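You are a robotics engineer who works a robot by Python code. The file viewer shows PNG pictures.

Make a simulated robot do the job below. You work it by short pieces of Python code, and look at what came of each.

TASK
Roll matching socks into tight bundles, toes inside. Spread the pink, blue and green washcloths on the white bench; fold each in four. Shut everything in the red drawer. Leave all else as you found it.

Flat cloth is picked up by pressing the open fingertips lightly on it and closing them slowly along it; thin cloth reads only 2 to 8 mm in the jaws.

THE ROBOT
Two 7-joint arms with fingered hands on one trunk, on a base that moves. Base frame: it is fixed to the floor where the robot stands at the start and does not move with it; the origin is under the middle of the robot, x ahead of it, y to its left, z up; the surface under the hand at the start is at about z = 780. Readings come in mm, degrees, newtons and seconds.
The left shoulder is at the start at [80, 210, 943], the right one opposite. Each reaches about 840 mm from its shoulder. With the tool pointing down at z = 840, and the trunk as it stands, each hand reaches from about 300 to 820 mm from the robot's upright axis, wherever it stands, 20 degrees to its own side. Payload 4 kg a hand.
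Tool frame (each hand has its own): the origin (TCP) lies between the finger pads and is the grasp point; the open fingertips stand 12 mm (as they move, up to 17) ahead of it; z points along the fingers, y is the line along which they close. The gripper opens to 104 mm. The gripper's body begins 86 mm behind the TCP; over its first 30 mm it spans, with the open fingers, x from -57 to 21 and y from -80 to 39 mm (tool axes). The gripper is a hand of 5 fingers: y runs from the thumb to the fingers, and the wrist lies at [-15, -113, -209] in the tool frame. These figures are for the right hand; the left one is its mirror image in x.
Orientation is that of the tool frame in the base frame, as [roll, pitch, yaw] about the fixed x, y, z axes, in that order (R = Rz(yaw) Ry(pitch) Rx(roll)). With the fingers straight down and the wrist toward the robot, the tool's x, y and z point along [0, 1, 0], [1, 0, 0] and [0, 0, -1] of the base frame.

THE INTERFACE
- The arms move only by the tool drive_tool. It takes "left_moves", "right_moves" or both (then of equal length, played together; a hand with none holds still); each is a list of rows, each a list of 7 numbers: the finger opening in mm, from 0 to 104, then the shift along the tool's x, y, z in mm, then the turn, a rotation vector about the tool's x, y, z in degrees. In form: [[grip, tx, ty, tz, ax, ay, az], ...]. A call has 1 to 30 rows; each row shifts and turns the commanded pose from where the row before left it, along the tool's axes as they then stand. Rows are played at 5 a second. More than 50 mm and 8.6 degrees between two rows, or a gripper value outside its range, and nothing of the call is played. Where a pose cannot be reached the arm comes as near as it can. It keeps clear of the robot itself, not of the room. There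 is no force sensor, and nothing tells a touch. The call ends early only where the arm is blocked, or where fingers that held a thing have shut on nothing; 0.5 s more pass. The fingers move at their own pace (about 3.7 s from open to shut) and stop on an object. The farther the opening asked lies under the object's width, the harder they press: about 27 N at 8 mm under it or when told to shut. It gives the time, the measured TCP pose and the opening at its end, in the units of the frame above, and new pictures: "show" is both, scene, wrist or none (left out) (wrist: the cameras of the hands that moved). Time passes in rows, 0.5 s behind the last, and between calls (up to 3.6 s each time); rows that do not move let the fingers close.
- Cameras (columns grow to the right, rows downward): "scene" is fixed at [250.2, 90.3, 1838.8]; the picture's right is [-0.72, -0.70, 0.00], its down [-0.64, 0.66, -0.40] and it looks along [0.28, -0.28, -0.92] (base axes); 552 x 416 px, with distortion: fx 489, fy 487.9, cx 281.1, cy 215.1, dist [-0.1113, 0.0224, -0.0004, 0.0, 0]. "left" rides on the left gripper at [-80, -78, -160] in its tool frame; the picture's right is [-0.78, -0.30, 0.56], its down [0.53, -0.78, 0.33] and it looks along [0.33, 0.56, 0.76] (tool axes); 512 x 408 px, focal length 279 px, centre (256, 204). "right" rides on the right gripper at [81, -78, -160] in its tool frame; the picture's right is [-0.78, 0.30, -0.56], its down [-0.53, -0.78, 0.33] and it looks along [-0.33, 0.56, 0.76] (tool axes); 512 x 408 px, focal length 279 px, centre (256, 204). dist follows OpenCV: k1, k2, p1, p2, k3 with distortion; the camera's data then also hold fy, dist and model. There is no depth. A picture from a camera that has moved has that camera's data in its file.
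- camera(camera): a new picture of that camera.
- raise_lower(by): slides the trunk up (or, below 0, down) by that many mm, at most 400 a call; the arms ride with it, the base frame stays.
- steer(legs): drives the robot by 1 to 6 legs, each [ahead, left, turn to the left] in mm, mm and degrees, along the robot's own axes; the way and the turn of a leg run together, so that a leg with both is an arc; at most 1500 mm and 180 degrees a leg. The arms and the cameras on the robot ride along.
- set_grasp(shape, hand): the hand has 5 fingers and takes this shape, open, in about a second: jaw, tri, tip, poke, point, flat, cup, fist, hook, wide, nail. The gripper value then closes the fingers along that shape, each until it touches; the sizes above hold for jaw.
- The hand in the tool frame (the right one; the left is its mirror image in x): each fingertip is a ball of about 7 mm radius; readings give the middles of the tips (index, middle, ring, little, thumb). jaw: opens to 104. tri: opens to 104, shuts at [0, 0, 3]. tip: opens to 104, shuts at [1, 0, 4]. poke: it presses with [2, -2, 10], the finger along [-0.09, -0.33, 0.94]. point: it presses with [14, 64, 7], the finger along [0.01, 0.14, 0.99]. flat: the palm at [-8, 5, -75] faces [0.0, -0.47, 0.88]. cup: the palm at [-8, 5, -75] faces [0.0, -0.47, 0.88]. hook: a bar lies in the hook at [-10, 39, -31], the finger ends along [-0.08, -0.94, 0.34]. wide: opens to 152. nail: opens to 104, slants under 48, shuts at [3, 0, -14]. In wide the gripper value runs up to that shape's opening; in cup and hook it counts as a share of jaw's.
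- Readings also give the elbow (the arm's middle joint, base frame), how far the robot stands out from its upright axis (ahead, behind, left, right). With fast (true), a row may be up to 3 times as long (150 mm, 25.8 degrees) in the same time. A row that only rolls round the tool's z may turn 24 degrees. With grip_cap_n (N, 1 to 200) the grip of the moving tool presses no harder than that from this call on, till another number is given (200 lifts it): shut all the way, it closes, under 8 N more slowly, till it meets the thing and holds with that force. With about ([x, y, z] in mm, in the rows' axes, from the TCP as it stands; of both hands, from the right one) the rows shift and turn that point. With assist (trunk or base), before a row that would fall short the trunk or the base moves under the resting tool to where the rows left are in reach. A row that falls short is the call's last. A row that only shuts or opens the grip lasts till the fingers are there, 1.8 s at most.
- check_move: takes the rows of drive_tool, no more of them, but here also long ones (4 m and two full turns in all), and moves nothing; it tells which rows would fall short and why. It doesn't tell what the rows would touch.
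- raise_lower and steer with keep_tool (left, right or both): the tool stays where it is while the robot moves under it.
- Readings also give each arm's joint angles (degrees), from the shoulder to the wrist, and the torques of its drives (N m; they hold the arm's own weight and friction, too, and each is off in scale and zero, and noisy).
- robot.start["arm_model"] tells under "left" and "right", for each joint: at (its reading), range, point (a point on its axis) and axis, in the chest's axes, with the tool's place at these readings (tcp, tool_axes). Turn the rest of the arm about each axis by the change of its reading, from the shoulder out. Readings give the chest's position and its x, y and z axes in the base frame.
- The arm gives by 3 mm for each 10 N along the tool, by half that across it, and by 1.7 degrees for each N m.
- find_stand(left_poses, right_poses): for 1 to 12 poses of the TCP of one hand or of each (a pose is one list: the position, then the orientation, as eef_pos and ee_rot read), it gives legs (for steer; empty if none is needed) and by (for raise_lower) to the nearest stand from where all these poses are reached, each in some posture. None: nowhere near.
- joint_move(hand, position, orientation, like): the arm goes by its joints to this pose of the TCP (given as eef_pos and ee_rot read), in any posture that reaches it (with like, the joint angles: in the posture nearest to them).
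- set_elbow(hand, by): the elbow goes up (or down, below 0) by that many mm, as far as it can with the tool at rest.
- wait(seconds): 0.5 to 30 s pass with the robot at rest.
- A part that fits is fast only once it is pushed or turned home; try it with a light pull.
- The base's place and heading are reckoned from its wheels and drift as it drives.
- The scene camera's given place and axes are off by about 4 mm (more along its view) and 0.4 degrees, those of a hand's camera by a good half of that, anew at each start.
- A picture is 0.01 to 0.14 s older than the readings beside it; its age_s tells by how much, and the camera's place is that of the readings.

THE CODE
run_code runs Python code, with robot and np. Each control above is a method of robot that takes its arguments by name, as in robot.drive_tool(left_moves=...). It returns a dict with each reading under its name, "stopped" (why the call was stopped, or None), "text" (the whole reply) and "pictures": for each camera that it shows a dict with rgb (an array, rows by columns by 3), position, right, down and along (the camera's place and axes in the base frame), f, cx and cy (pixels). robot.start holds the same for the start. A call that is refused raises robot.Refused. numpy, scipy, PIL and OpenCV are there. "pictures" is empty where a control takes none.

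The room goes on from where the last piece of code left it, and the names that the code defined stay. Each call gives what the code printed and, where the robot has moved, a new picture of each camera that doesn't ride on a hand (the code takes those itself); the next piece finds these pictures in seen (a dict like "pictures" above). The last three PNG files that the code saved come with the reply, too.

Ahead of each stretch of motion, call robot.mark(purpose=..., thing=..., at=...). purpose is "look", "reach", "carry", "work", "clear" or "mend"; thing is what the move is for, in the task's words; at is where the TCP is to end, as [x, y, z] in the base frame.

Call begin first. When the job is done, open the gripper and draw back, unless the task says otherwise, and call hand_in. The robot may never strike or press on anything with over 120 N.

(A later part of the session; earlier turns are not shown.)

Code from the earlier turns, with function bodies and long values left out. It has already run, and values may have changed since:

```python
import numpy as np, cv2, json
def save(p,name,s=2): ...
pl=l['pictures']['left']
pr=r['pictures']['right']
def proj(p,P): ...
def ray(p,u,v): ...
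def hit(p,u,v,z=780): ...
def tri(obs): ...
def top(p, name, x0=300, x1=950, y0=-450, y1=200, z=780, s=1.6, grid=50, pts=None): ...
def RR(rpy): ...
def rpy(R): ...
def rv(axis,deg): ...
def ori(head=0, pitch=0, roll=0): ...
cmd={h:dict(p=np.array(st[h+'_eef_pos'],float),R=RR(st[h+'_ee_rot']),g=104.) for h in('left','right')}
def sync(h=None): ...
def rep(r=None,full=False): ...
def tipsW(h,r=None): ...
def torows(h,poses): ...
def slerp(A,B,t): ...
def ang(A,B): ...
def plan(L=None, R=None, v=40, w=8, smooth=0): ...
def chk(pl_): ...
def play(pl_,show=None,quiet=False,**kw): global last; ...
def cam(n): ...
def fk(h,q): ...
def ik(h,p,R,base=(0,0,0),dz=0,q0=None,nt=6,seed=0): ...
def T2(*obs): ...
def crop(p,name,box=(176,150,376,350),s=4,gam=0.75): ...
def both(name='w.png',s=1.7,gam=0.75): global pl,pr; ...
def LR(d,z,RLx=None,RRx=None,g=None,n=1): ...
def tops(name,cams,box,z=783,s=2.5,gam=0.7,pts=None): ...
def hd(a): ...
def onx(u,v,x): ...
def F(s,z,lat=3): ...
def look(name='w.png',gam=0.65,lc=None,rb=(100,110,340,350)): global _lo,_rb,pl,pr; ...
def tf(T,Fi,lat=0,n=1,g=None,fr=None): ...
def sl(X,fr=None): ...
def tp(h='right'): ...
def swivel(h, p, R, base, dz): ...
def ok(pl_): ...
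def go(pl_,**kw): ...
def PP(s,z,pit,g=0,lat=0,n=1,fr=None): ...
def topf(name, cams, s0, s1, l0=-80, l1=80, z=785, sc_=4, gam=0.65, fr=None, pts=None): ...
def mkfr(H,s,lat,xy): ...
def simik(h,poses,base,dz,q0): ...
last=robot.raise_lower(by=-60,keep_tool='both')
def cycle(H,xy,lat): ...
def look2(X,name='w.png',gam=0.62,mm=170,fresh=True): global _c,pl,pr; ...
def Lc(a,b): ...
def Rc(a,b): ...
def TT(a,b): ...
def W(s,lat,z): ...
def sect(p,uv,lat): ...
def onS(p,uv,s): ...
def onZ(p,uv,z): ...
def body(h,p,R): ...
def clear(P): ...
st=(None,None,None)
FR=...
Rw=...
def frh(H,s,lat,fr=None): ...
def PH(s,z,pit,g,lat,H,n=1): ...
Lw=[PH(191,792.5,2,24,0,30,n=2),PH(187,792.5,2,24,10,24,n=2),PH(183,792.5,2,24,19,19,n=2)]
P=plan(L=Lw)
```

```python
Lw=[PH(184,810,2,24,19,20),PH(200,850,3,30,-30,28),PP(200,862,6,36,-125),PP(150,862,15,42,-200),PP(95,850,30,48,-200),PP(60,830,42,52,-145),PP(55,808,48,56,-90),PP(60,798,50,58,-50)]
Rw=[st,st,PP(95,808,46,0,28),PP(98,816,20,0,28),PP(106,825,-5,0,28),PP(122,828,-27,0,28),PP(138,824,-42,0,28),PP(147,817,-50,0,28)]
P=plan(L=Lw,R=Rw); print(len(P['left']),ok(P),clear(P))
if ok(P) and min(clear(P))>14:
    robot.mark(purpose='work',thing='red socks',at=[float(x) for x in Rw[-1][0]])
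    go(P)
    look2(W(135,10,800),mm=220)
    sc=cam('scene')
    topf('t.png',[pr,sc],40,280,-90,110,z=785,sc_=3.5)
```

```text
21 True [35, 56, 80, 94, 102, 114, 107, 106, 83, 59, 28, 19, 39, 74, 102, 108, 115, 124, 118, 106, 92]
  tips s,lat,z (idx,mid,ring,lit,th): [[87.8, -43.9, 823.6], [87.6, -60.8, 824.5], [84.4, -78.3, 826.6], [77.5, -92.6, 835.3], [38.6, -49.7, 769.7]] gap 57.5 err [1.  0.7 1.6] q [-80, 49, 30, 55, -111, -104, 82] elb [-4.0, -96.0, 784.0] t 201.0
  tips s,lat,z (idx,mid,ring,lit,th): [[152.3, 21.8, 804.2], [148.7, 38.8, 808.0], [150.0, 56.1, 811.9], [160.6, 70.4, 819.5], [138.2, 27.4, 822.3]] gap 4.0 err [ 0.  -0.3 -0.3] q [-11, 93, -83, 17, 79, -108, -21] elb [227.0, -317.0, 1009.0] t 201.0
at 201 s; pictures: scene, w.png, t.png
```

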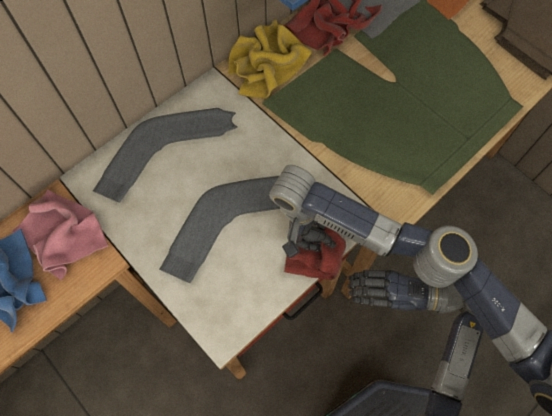

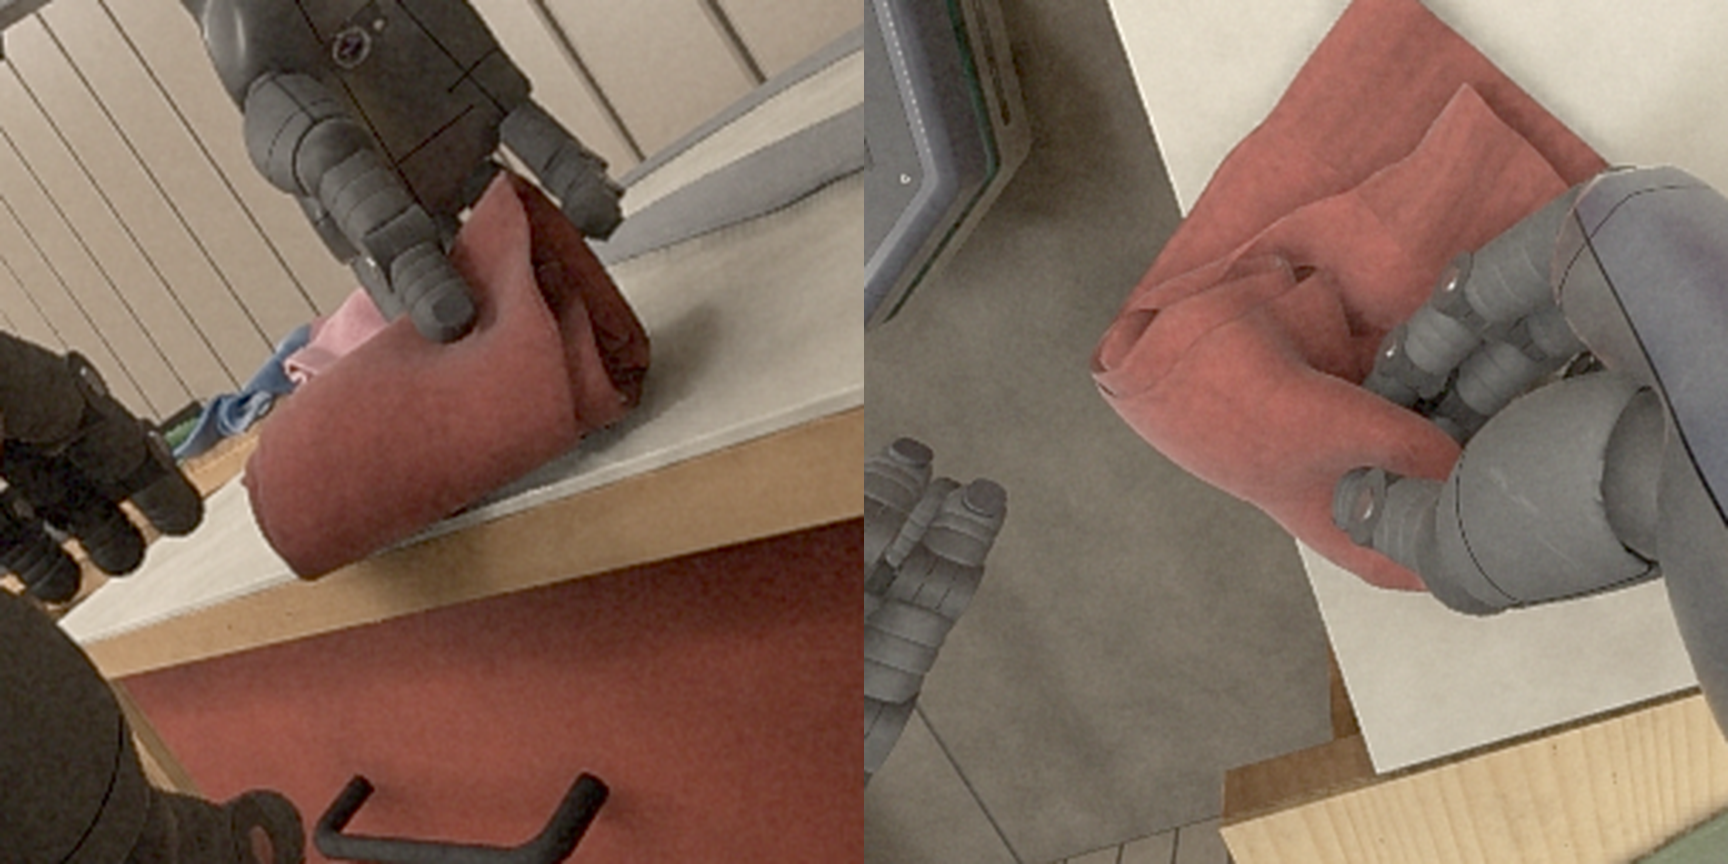

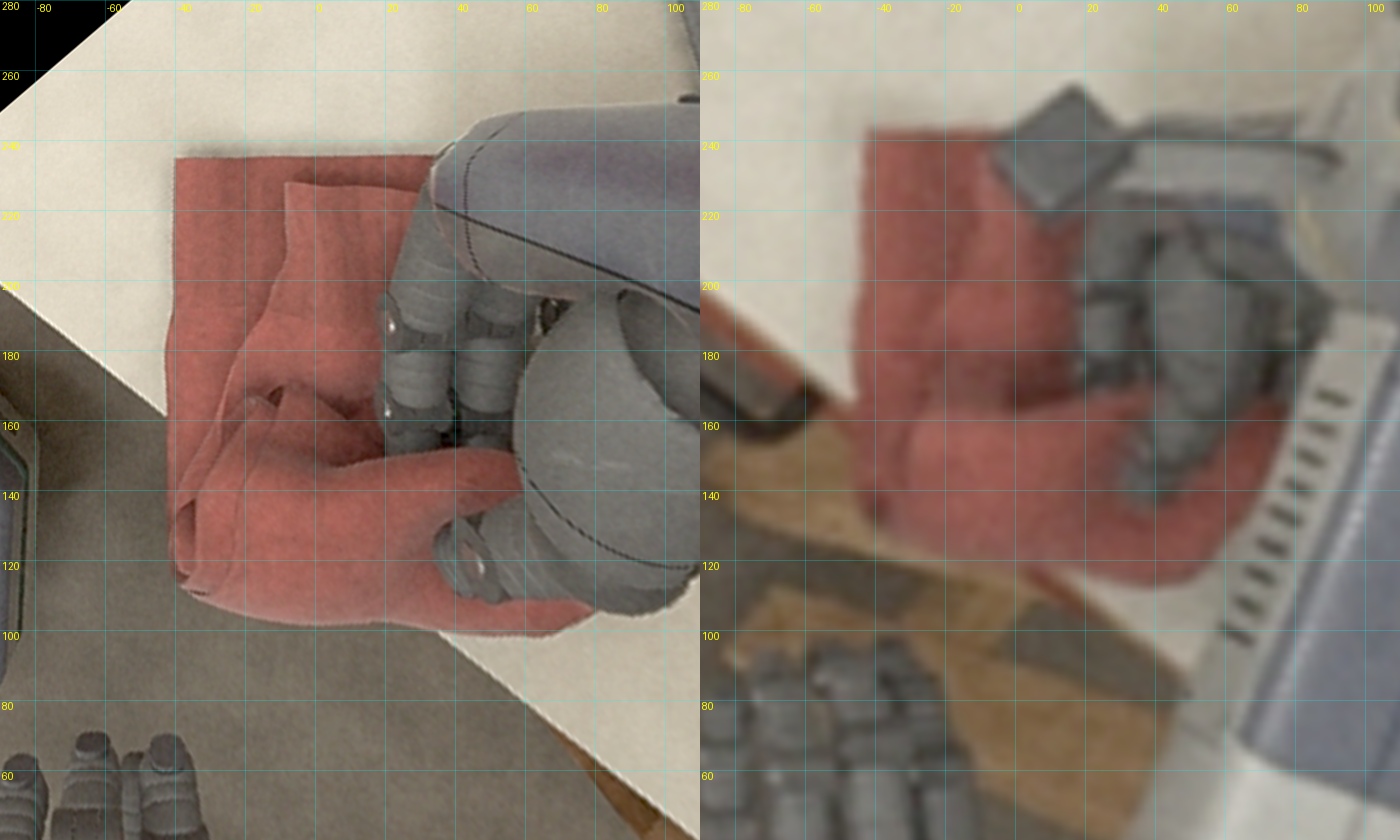

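```python
Lw=[tf((62,764),(104,836),-28,n=3),tf((92,764),(124,843),-6,n=2),tf((111,767),(137,842),-3,n=2),tf((115,784),(137,834),-3,n=5),tf((120,793),(135,819),-3,n=5),tf((121,795),(133,813),-3,n=3,g=0)]
P=plan(L=Lw); print(len(P['left']),ok(P),clear(P),[round(x[2]) for x in Lw])
if ok(P):
    robot.mark(purpose='reach',thing='red socks',at=[float(x) for x in Lw[-1][0]])
    go(P,grip_cap_n=10)
    look2(W(135,10,805),mm=220)
```

```text
20 True [83, 74, 64, 48, 31, 24, 18, 17, 17, 16, 16, 15, 15, 15, 15, 15, 15, 15, 15, 16] [68, 70, 64, 40, 15, 0]
  tips s,lat,z (idx,mid,ring,lit,th): [[137.3, 3.0, 817.7], [135.9, -14.5, 818.5], [131.6, -31.1, 815.0], [120.6, -46.5, 823.8], [120.6, -1.9, 791.9]] gap 17.2 err [1.1 1.2 1.5] q [-68, 52, 27, 41, -118, -98, 89] elb [46.0, -106.0, 797.0] t 205.7
at 206 s; pictures: scene, w.png
```

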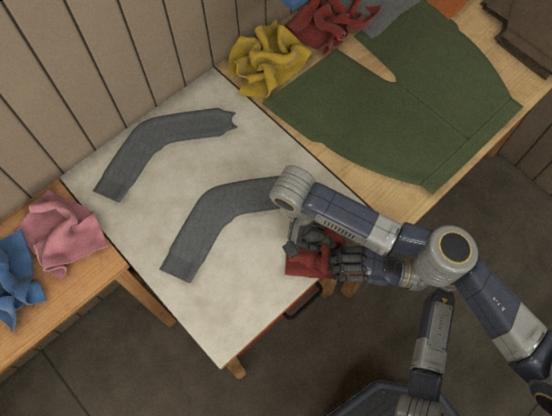

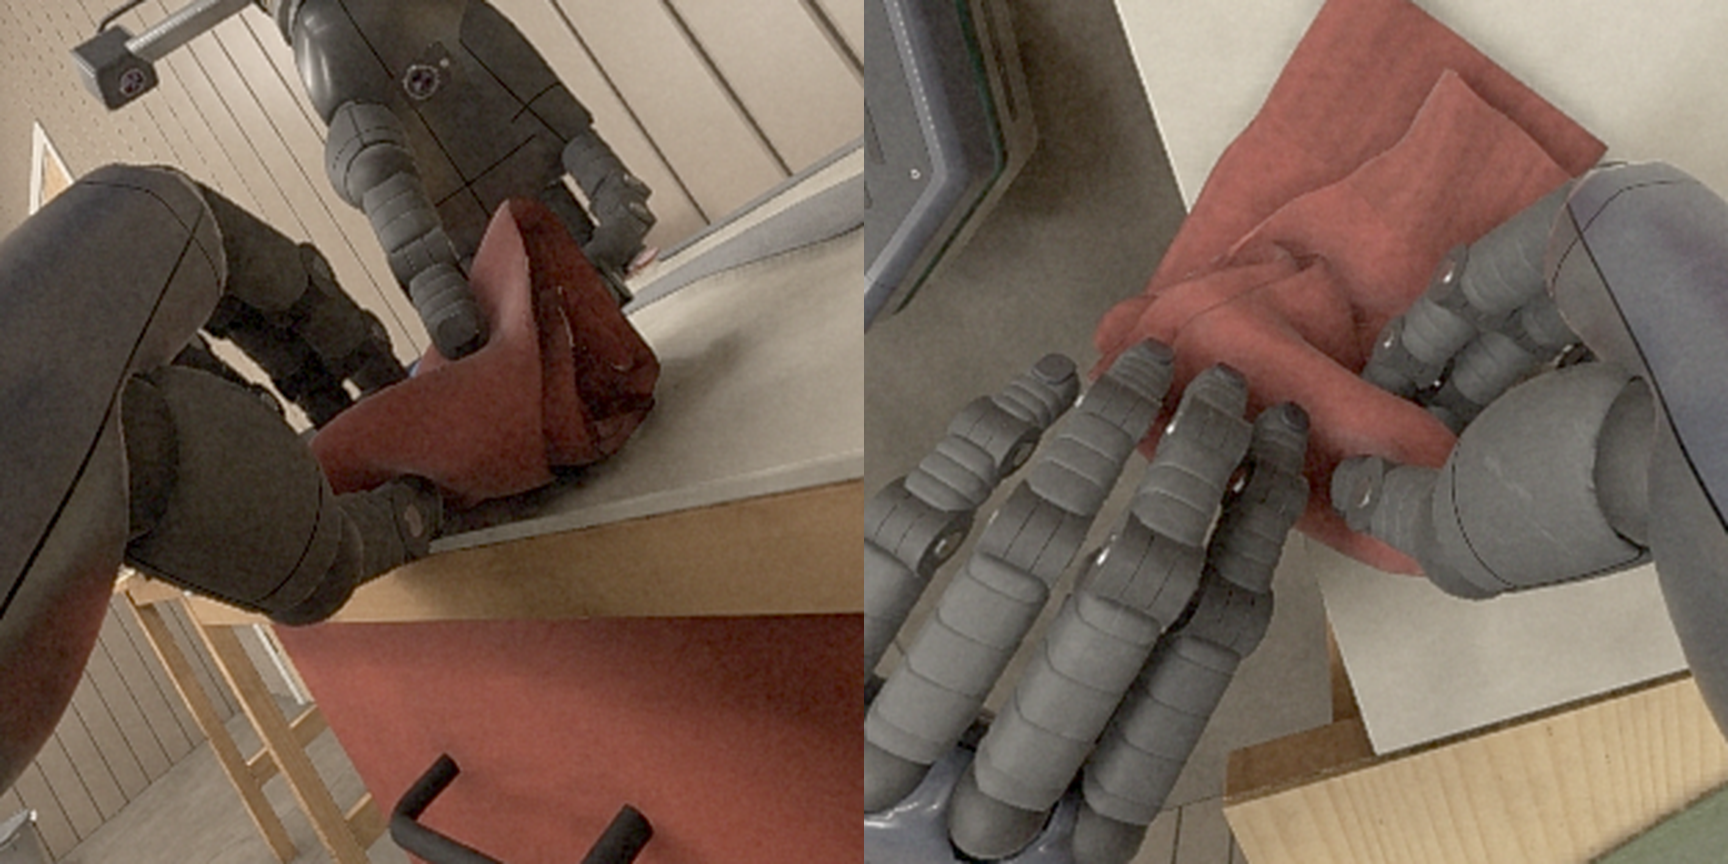

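```python
Lw=[st,st,st,PP(130,812,42,0,-3),PP(143,823,20,0,-3),PP(162,831,-2,0,-3),PP(183,829,-24,0,-3),PP(197,822,-41,0,-3),PP(204,815,-52,0,-3)]
Rw=[PP(150,820,-46,22,32,n=3),PP(167,838,-30,30,48),PP(176,854,-15,34,120),PH(160,868,-6,38,195,28),PH(140,880,0,40,235,15),PH(130,890,2,40,245,5),PH(130,895,2,40,245,0),st,st]
P=plan(L=Lw,R=Rw); print(len(P['left']),ok(P),clear(P))
if ok(P) and min(clear(P))>14:
    robot.mark(purpose='work',thing='red socks',at=[float(x) for x in Lw[-1][0]])
    go(P)
    look2(W(195,10,800),mm=220)
    sc=cam('scene')
    topf('t.png',[pl,pr,sc],100,280,-80,100,z=785,sc_=3.2)
```

```text
24 True [18, 19, 21, 35, 47, 76, 107, 123, 133, 136, 133, 112, 86, 63, 43, 29, 25, 32, 48, 65, 85, 106, 126, 147]
  tips s,lat,z (idx,mid,ring,lit,th): [[209.5, 2.8, 805.1], [210.2, -14.5, 805.6], [209.6, -30.4, 810.4], [220.1, -46.2, 817.2], [195.8, -3.4, 824.6]] gap 9.4 err [1.6 1.2 0.9] q [-28, 90, 75, 31, -66, -108, 49] elb [230.0, -91.0, 991.0] t 212.2
  tips s,lat,z (idx,mid,ring,lit,th): [[155.9, 255.0, 891.7], [145.6, 269.2, 890.7], [136.3, 282.7, 894.7], [128.9, 296.0, 907.1], [108.4, 228.2, 890.5]] gap 39.1 err [ 0.1  0.4 -0.8] q [30, 94, -70, 50, 75, -69, 6] elb [140.0, -506.0, 1005.9] t 212.2
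at 213 s; pictures: scene, w.png, t.png
```

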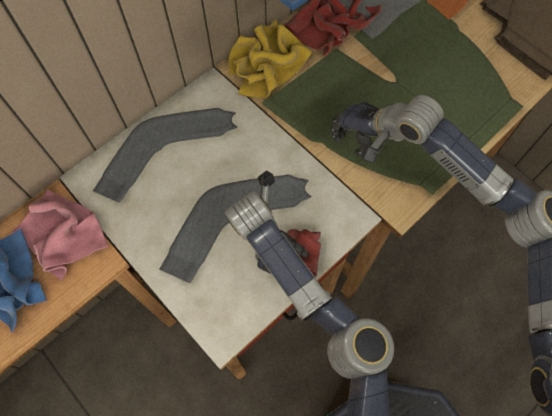

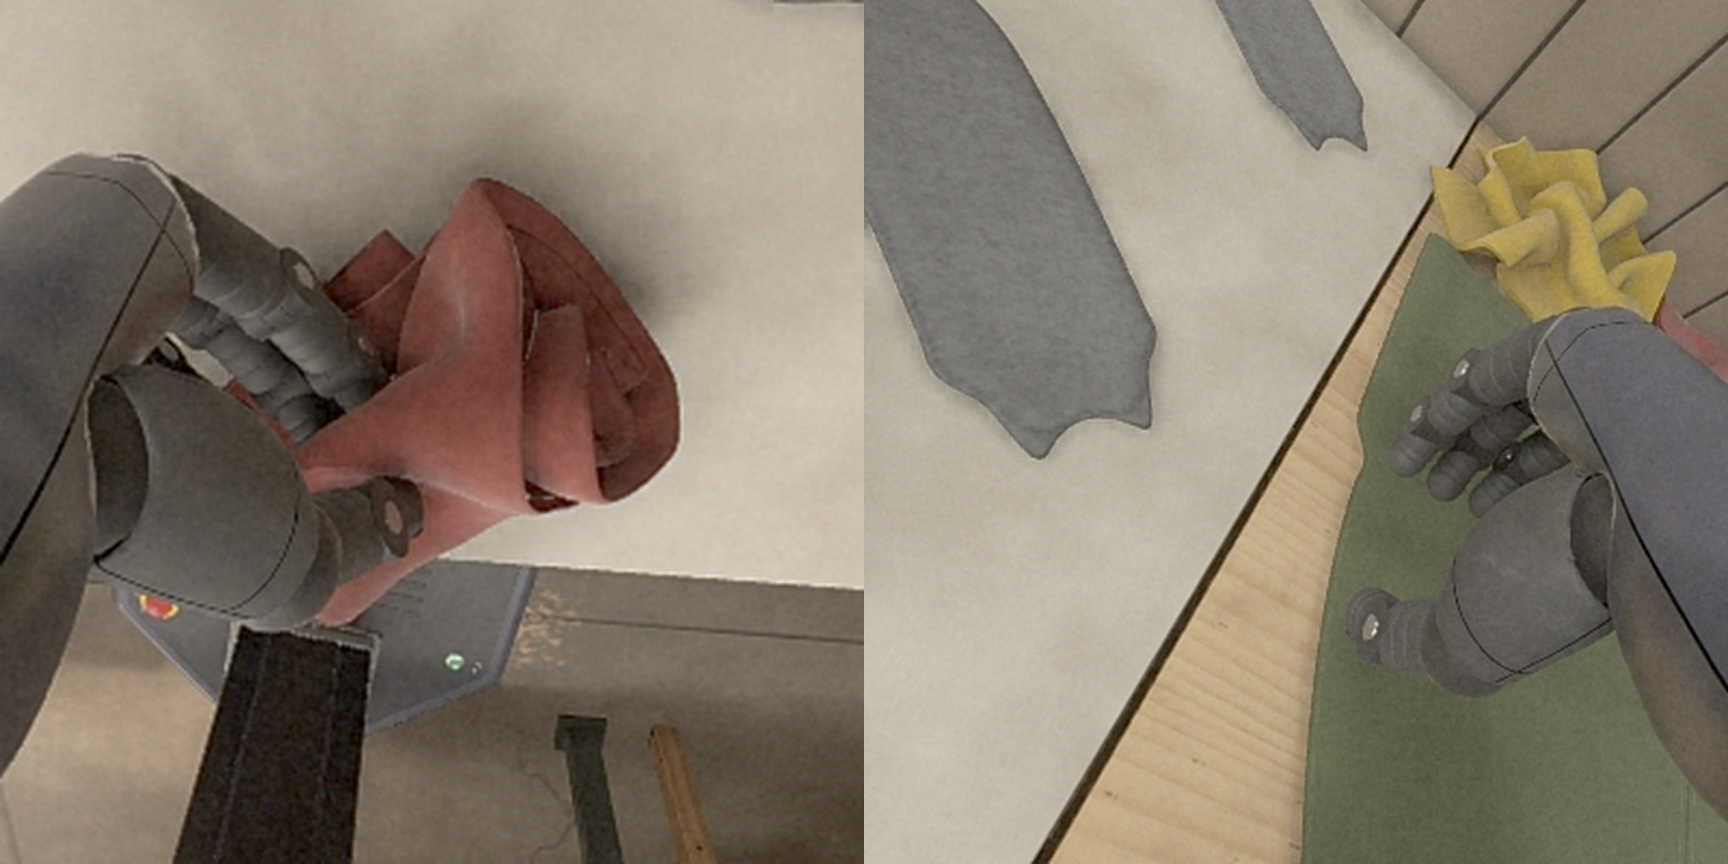

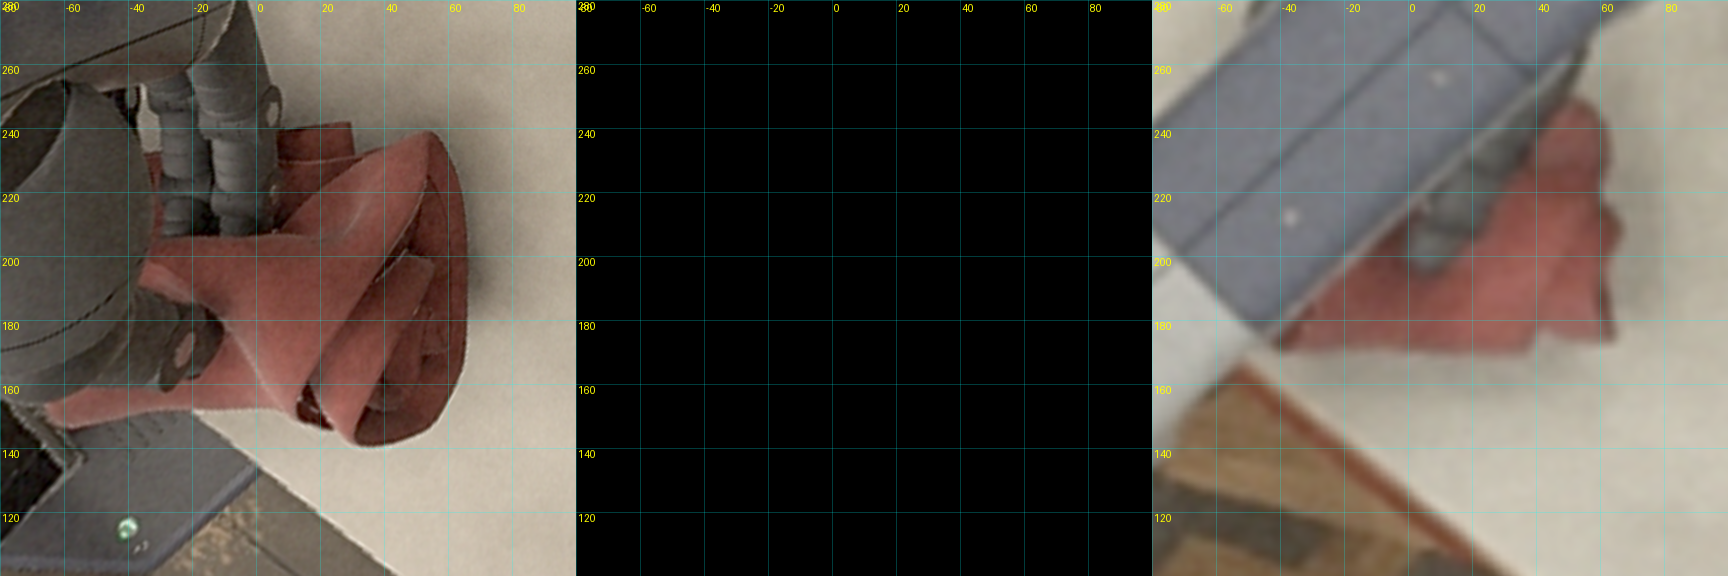

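```python
print(cmd['left']['p'])
def Q(x,y,z,H,pit,g,n=1,roll=0): return (np.array([x,y,z],float),ori(H,pit,roll),g,n)
Lw=[Q(460,-180,813,30,-53,0,2),Q(468,-130,812,17,-54,0,2),Q(473,-70,812,6,-55,0,2),Q(475,-10,812,0,-56,0,2),Q(477,24,811,-2,-58,0,2)]
P=plan(L=Lw); print(len(P['left']),ok(P),clear(P))
if ok(P):
    robot.mark(purpose='carry',thing='red socks',at=[float(x) for x in Lw[-1][0]])
    go(P)
    look2(np.array([470,10,800.]),mm=220)
```

```text
[ 458.6 -194.4  815. ]
10 True [150, 152, 163, 174, 190, 207, 228, 250, 265, 280]
  tips s,lat,z (idx,mid,ring,lit,th): [[346.2, -163.3, 799.8], [357.4, -176.6, 800.2], [367.1, -189.2, 804.9], [385.5, -194.8, 810.6], [339.8, -174.4, 820.1]] gap 9.4 err [ 0.1  0.8 -0.1] q [-6, 90, 77, 20, -79, -115, -4] elb [294.0, 9.0, 992.0] t 219.4
at 220 s; pictures: scene, w.png
```

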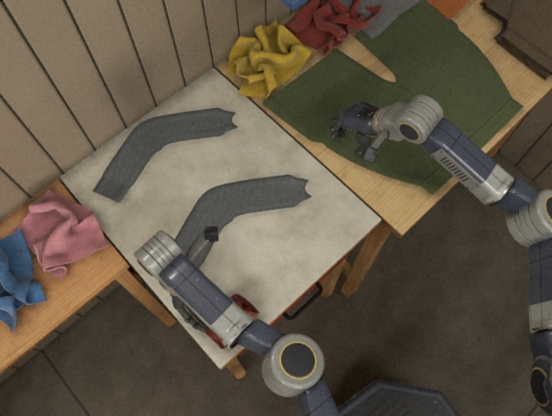

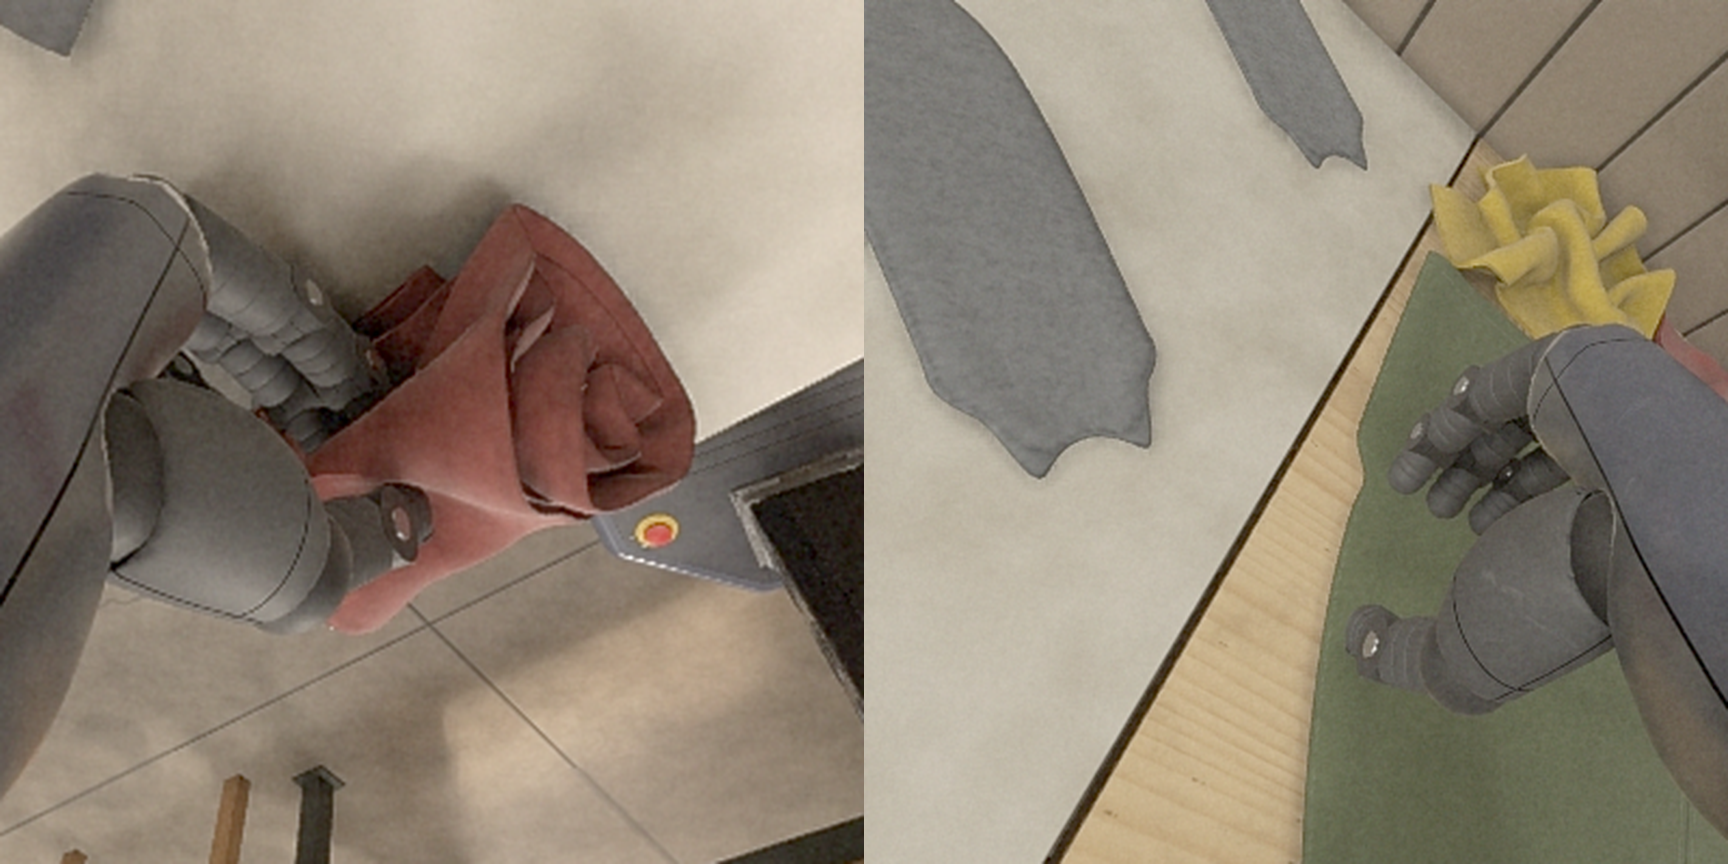

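```python
top(pl,'t.png',400,560,-80,100,800,4)
Lw=[Q(482,24,811,-2,-54,0,1),Q(484,24,813,-2,-50,22,5),Q(500,25,817,-2,-42,32,3)]
P=plan(L=Lw); print(len(P['left']),ok(P))
if ok(P):
    robot.mark(purpose='clear',thing='red socks',at=[float(x) for x in Lw[-1][0]])
    go(P)
    look2(np.array([470,10,800.]),mm=220)
```

```text
9 True
  tips s,lat,z (idx,mid,ring,lit,th): [[373.4, -144.4, 798.4], [384.6, -157.5, 797.2], [397.1, -168.8, 800.0], [413.3, -174.1, 808.4], [350.4, -168.9, 830.3]] gap 32.9 err [-1.2  0.9 -0.6] q [-17, 91, 75, 42, -80, -105, -14] elb [269.0, -41.0, 992.0] t 222.0
at 222 s; pictures: scene, t.png, w.png
```

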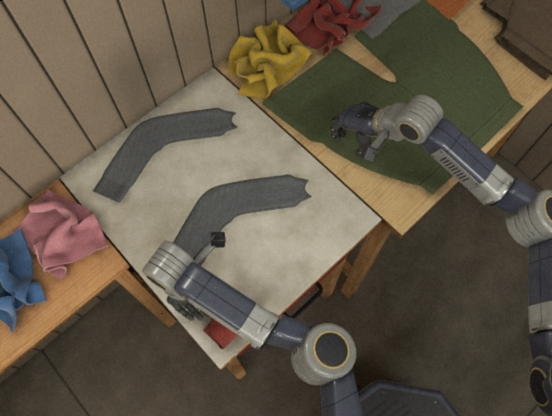

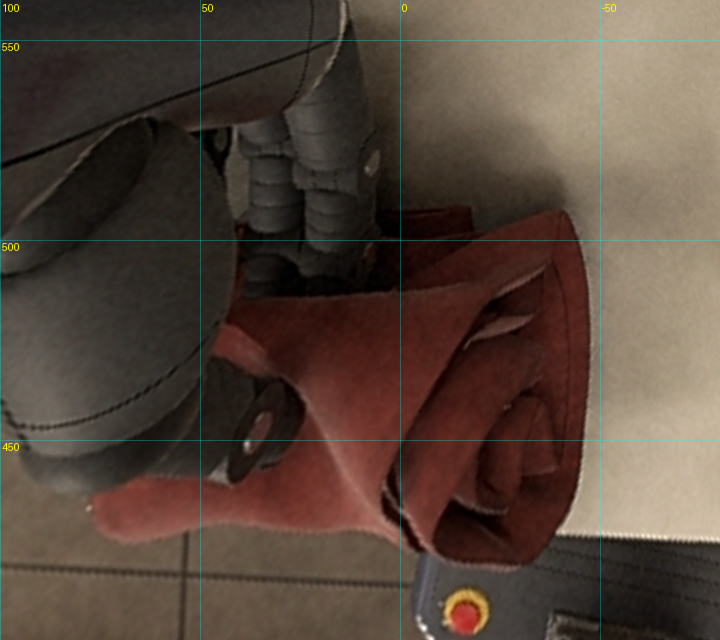

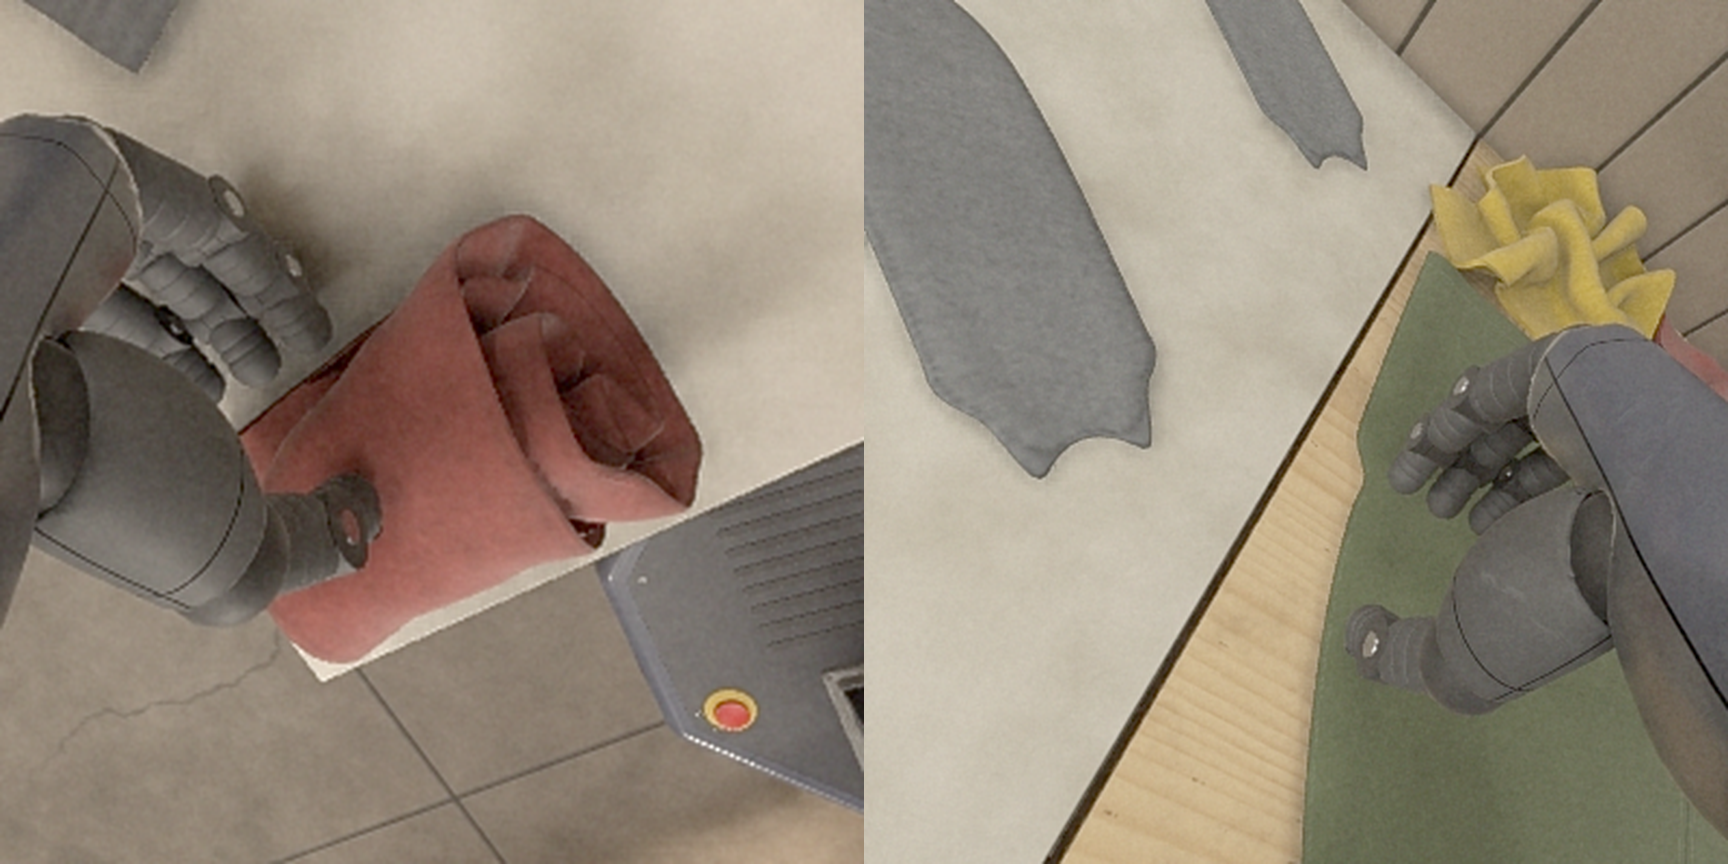

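```python
GL=(np.array([912,-6,791.]),ori(21,2)); GR=(np.array([863,-316,791.]),ori(-35,2))
for base in [(130,-150,0),(150,-150,0),(150,-120,-5),(170,-150,0)]:
    for dz in (50,0,-40):
        print(base,dz,[ (np.round(r[0]).astype(int).tolist(),np.round(r[1],1)) if r is not None else None for r in (ik('left',*GL,base,dz),ik('right',*GR,base,dz))])
```

```text
(130, -150, 0) 50 [(0, array([-13,  85,  34,  13, -53, -61,  30])), (0, array([  8,  84, -73,  38,  38, -79,  65]))]
(130, -150, 0) 0 [(0, array([-12,  90,  29,  11, -48, -65,  30])), (0, array([  7,  91, -75,  37,  44, -81,  63]))]
(130, -150, 0) -40 [(0, array([-10,  97,  18,   3, -38, -67,  32])), (0, array([  6,  97, -80,  34,  51, -82,  61]))]
(150, -150, 0) 50 [(0, array([-20,  80,  46,  29, -60, -64,  22])), (0, array([ 12,  85, -77,  47,  41, -81,  70]))]
(150, -150, 0) 0 [(0, array([-19,  85,  42,  27, -57, -69,  22])), (0, array([ 12,  91, -78,  46,  47, -84,  68]))]
(150, -150, 0) -40 [(0, array([-17,  90,  37,  24, -54, -72,  23])), (0, array([ 11,  97, -83,  43,  54, -85,  66]))]
(150, -120, -5) 50 [(0, array([-21,  78,  50,  36, -64, -65,  21])), (0, array([  6,  85, -75,  40,  40, -78,  65]))]
(150, -120, -5) 0 [(0, array([-20,  83,  46,  35, -62, -71,  20])), (0, array([  6,  93, -81,  39,  50, -79,  64]))]
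(150, -120, -5) -40 [(0, array([-18,  88,  43,  32, -61, -74,  21])), (0, array([  5,  97, -82,  37,  54, -81,  61]))]
(170, -150, 0) 50 [(0, array([-26,  78,  53,  39, -64, -65,  17])), (0, array([ 15,  85, -80,  54,  43, -84,  73]))]
(170, -150, 0) 0 [(0, array([-24,  83,  48,  38, -62, -70,  16])), (0, array([ 15,  92, -81,  53,  49, -86,  72]))]
(170, -150, 0) -40 [(0, array([-23,  87,  45,  35, -61, -74,  17])), (0, array([ 15,  99, -85,  51,  57, -87,  70]))]
at 222 s; pictures: none, as the robot has not moved
```

```python
print([k for k in last.keys()])
def base_now():
    b=last['base'] if 'base' in last else None
    return b
```

```text
['stopped', 'text', 'time', 'left_eef_pos', 'left_ee_rot', 'left_finger_gap', 'left_shape', 'left_fingertips', 'left_joint angles', 'left_joint torques', 'left_elbow', 'right_eef_pos', 'right_ee_rot', 'right_finger_gap', 'right_shape', 'right_fingertips', 'right_joint angles', 'right_joint torques', 'right_elbow', "left joints allow a turn about the tool's z of", 'trunk travel left (down, up)', 'robot x, y, heading', 'stands out', 'chest position', 'chest axes', 'pictures']
at 222 s; pictures: none, as the robot has not moved
```

```python
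def bnow(): return np.array(last['robot x, y, heading'],float)
def torel(p,R,b0,b1):
    # pose given for base b1 -> the same base-relative pose at base b0
    B=rv([0,0,1],b0[2]-b1[2]); p=np.asarray(p,float)
    return B@(p-[b1[0],b1[1],0])+[b0[0],b0[1],0],B@R
def leg(b1,b0=None):
    b0=bnow() if b0 is None else b0; d=np.array([b1[0]-b0[0],b1[1]-b0[1],0.])
    return [float(d@hd(b0[2])),float(d@hd(b0[2]+90)),float(b1[2]-b0[2])]
def drive(bs,**kw):
    global last
    b=bnow(); legs=[]
    for b1 in bs: legs.append(leg(b1,b)); b=np.array(b1,float)
    b0=bnow(); r=robot.steer(legs=legs,**kw); last=r
    print(np.round(legs),r['stopped'],r['robot x, y, heading'],r['time'])
    if r['stopped']: print(r['text'][:500])
    kt=kw.get('keep_tool')
    for h in('left','right'):
        if kt in(h,'both'): continue
        sync(h)
    return r
B1=np.array([150,-140,-2.])
pL,RL=torel([895,-10,870],ori(21,2),bnow(),B1); pR,RR_=torel([850,-312,870],ori(-35,2),bnow(),B1)
print(pL,pR)
Lw=[Q(520,24,832,-2,-32,34),Q(570,0,862,3,-15,36),(pL,RL,36)]
Rw=[st,(cmd['right']['p']*.5+pR*.5,slerp(cmd['right']['R'],RR_,.4),38),(pR,RR_,36)]
P=plan(L=Lw,R=Rw,smooth=1); print(len(P['left']),ok(P),clear(P))
robot.mark(purpose='reach',thing='grey socks',at=[895,-10,870])
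go(P)
drive([B1]); rep()
both()
```

```text
[646.3 -73.5 870. ] [ 550.5 -363.4  870. ]
9 True [266, 259, 232, 202, 171, 136, 101, 67, 36]
  tips s,lat,z (idx,mid,ring,lit,th): [[448.0, 24.0, 866.1], [454.5, 8.9, 865.6], [460.8, -7.5, 868.9], [469.3, -20.3, 881.7], [403.5, -2.3, 865.0]] gap 36.5 err [-0.7  1.3 -1. ] q [-27, 89, 62, 40, -76, -69, 15] elb [236.0, -84.0, 982.0] t 224.8
  tips s,lat,z (idx,mid,ring,lit,th): [[189.3, 211.3, 867.0], [172.1, 215.3, 865.7], [155.8, 217.1, 870.9], [141.0, 221.1, 882.1], [175.3, 162.3, 864.7]] gap 36.2 err [ 0.3  0.  -0.5] q [13, 97, -84, 49, 55, -85, 69] elb [191.0, -434.0, 1030.0] t 224.8
[[268. -11.  10.]] None [154.3, -114.5, -2.5] 227.4
t 227.4 stopped None base [154.3, -114.5, -2.5] chest [158.2, -113.2, 994.8]
  left [897.8   8.5 868.6] err [0. 0. 0.] aerr [0. 0. 0.] gap 36.5 q [-27, 89, 62, 40, -76, -69, 15] elb [495.0, -69.0, 982.0]
  right [ 851.5 -294.2  869.1] err [0. 0. 0.] aerr [0. 0. 0.] gap 36.2 q [13, 97, -84, 49, 55, -85, 69] elb [508.0, -422.0, 1030.0]
at 227 s; pictures: scene, w.png
```

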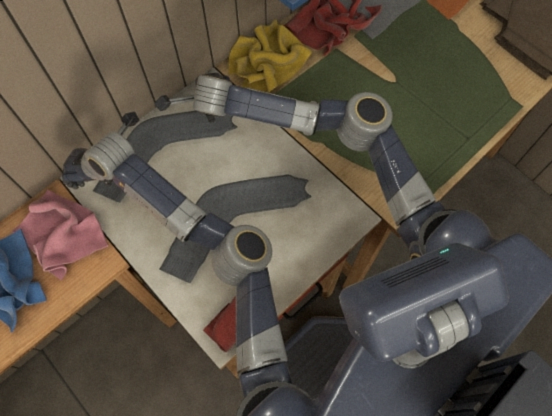

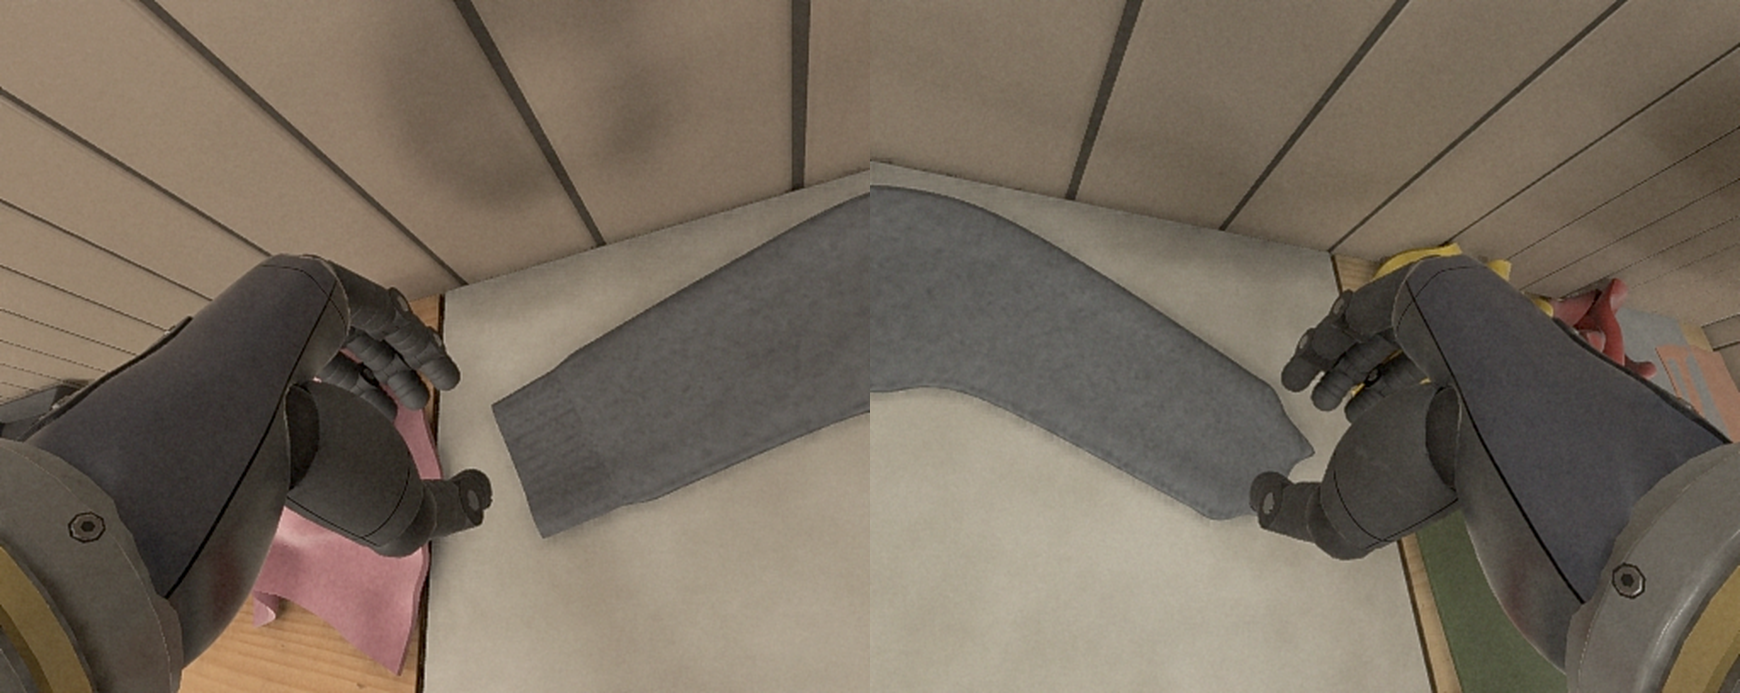

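```python
def leg(b1,b0=None):
    b0=bnow() if b0 is None else b0; d=np.array([b1[0]-b0[0],b1[1]-b0[1],0.]); th=b1[2]-b0[2]
    k=1/np.sinc(th/360.); m=b0[2]+th/2
    return [float(d@hd(m)*k),float(d@hd(m+90)*k),float(th)]
tops('t.png',[pl,pr],(780,1040,-400,70),s=2)
```

```text
at 227 s; pictures: t.png
```

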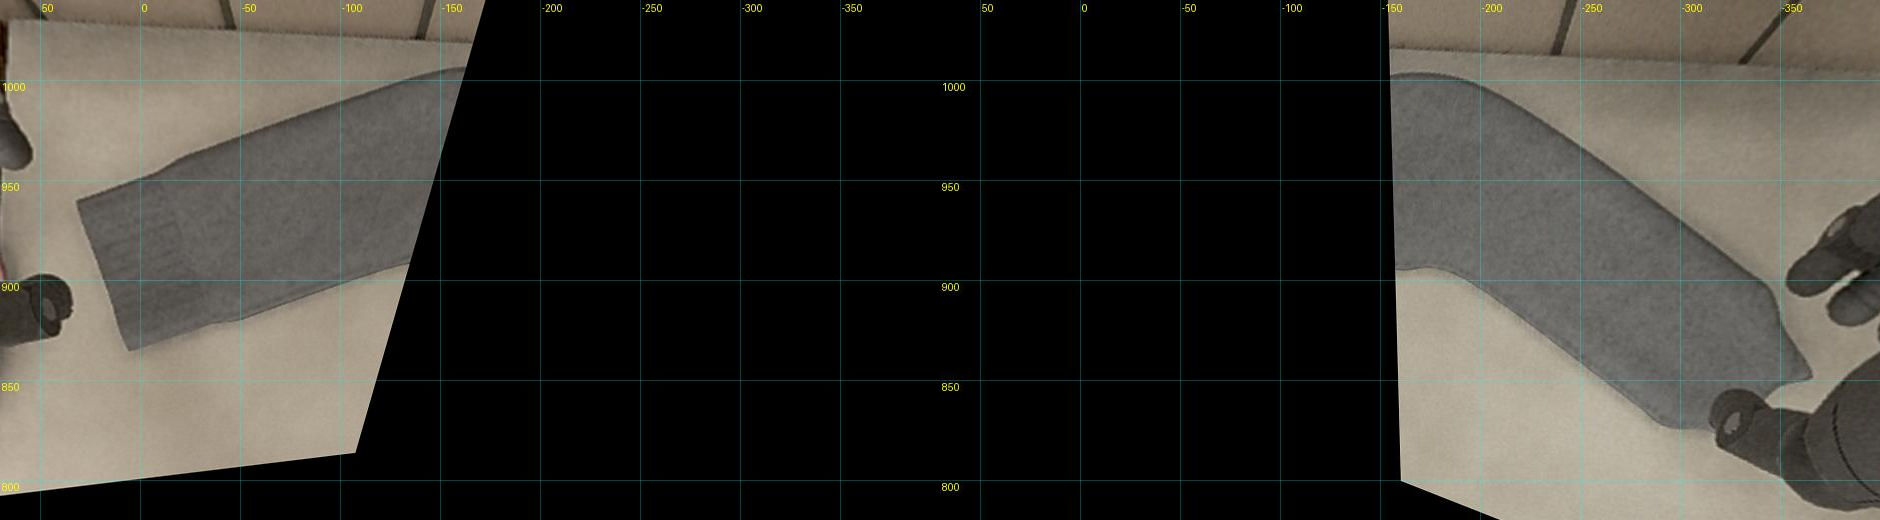

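```python
aL=np.array([910.6,-4.6]); aR=np.array([864.,-313.5])
def LR(d,z,g,n=1,dl=(0,0),dr=(0,0),hl=19,hr=-36):
    return Q(aL[0]+d[0]+dl[0],aL[1]+d[1]+dl[1],z,hl,2,g,n),Q(aR[0]+d[0]+dr[0],aR[1]+d[1]+dr[1],z,hr,2,g,n)
ws=[LR((-2,0),830,36),LR((0,0),803,36),LR((0,0),791,36,3),LR((0,0),791,0,10),LR((0,0),791,0,2)]
P=plan(L=[w[0] for w in ws],R=[w[1] for w in ws]); print(len(P['left']),ok(P),clear(P))
robot.mark(purpose='reach',thing='grey socks',at=[910.6,-4.6,791])
go(P,grip_cap_n=10); rep(full=True)
both()
```

```text
18 True [41, 43, 43, 43, 43, 43, 43, 43, 43, 43, 43, 43, 43, 43, 43, 43, 43, 43]
  tips s,lat,z (idx,mid,ring,lit,th): [[689.1, 117.7, 789.3], [691.9, 101.4, 790.9], [694.8, 83.8, 791.7], [699.6, 71.1, 805.1], [676.8, 110.8, 791.2]] gap 8.4 err [-0.4 -0.6  1.3] q [-26, 82, 62, 36, -73, -61, 18] elb [494.0, -63.0, 943.0] t 232.0
  tips s,lat,z (idx,mid,ring,lit,th): [[469.7, 338.2, 789.3], [453.4, 342.0, 790.2], [436.3, 343.6, 793.1], [423.1, 351.5, 804.5], [461.6, 326.2, 791.9]] gap 5.9 err [-0.7 -0.1  1.6] q [14, 89, -87, 48, 51, -77, 71] elb [508.0, -428.0, 992.0] t 232.0
t 232.0 stopped None base [154.4, -114.5, -2.6] chest [157.2, -113.3, 995.8]
  left [910.2  -5.2 792.3] err [-0.4 -0.6  1.3] aerr [-0.  -0.2 -0.1] gap 8.4 q [-26, 82, 62, 36, -73, -61, 18] elb [494.0, -63.0, 943.0]
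    tips [[-5.4, 10.5, 3.4], [11.0, 8.4, 1.7], [28.6, 6.1, 0.8], [42.2, 7.4, -12.6], [-2.5, -3.2, 1.0]] tau [-0.18, 16.29, -2.92, 3.1, -0.35, 0.44, -0.05]
  right [ 863.3 -313.6  792.6] err [-0.7 -0.1  1.6] aerr [ 0.2 -0.   0.2] gap 5.9 q [14, 89, -87, 48, 51, -77, 71] elb [508.0, -428.0, 992.0]
    tips [[5.8, 9.0, 3.6], [-10.9, 7.6, 2.6], [-27.7, 3.9, -0.5], [-42.6, 7.6, -11.8], [1.8, -4.8, 0.5]] tau [-0.26, 14.54, 3.66, 0.36, -0.74, 0.19, 0.07]
at 232 s; pictures: scene, w.png
```

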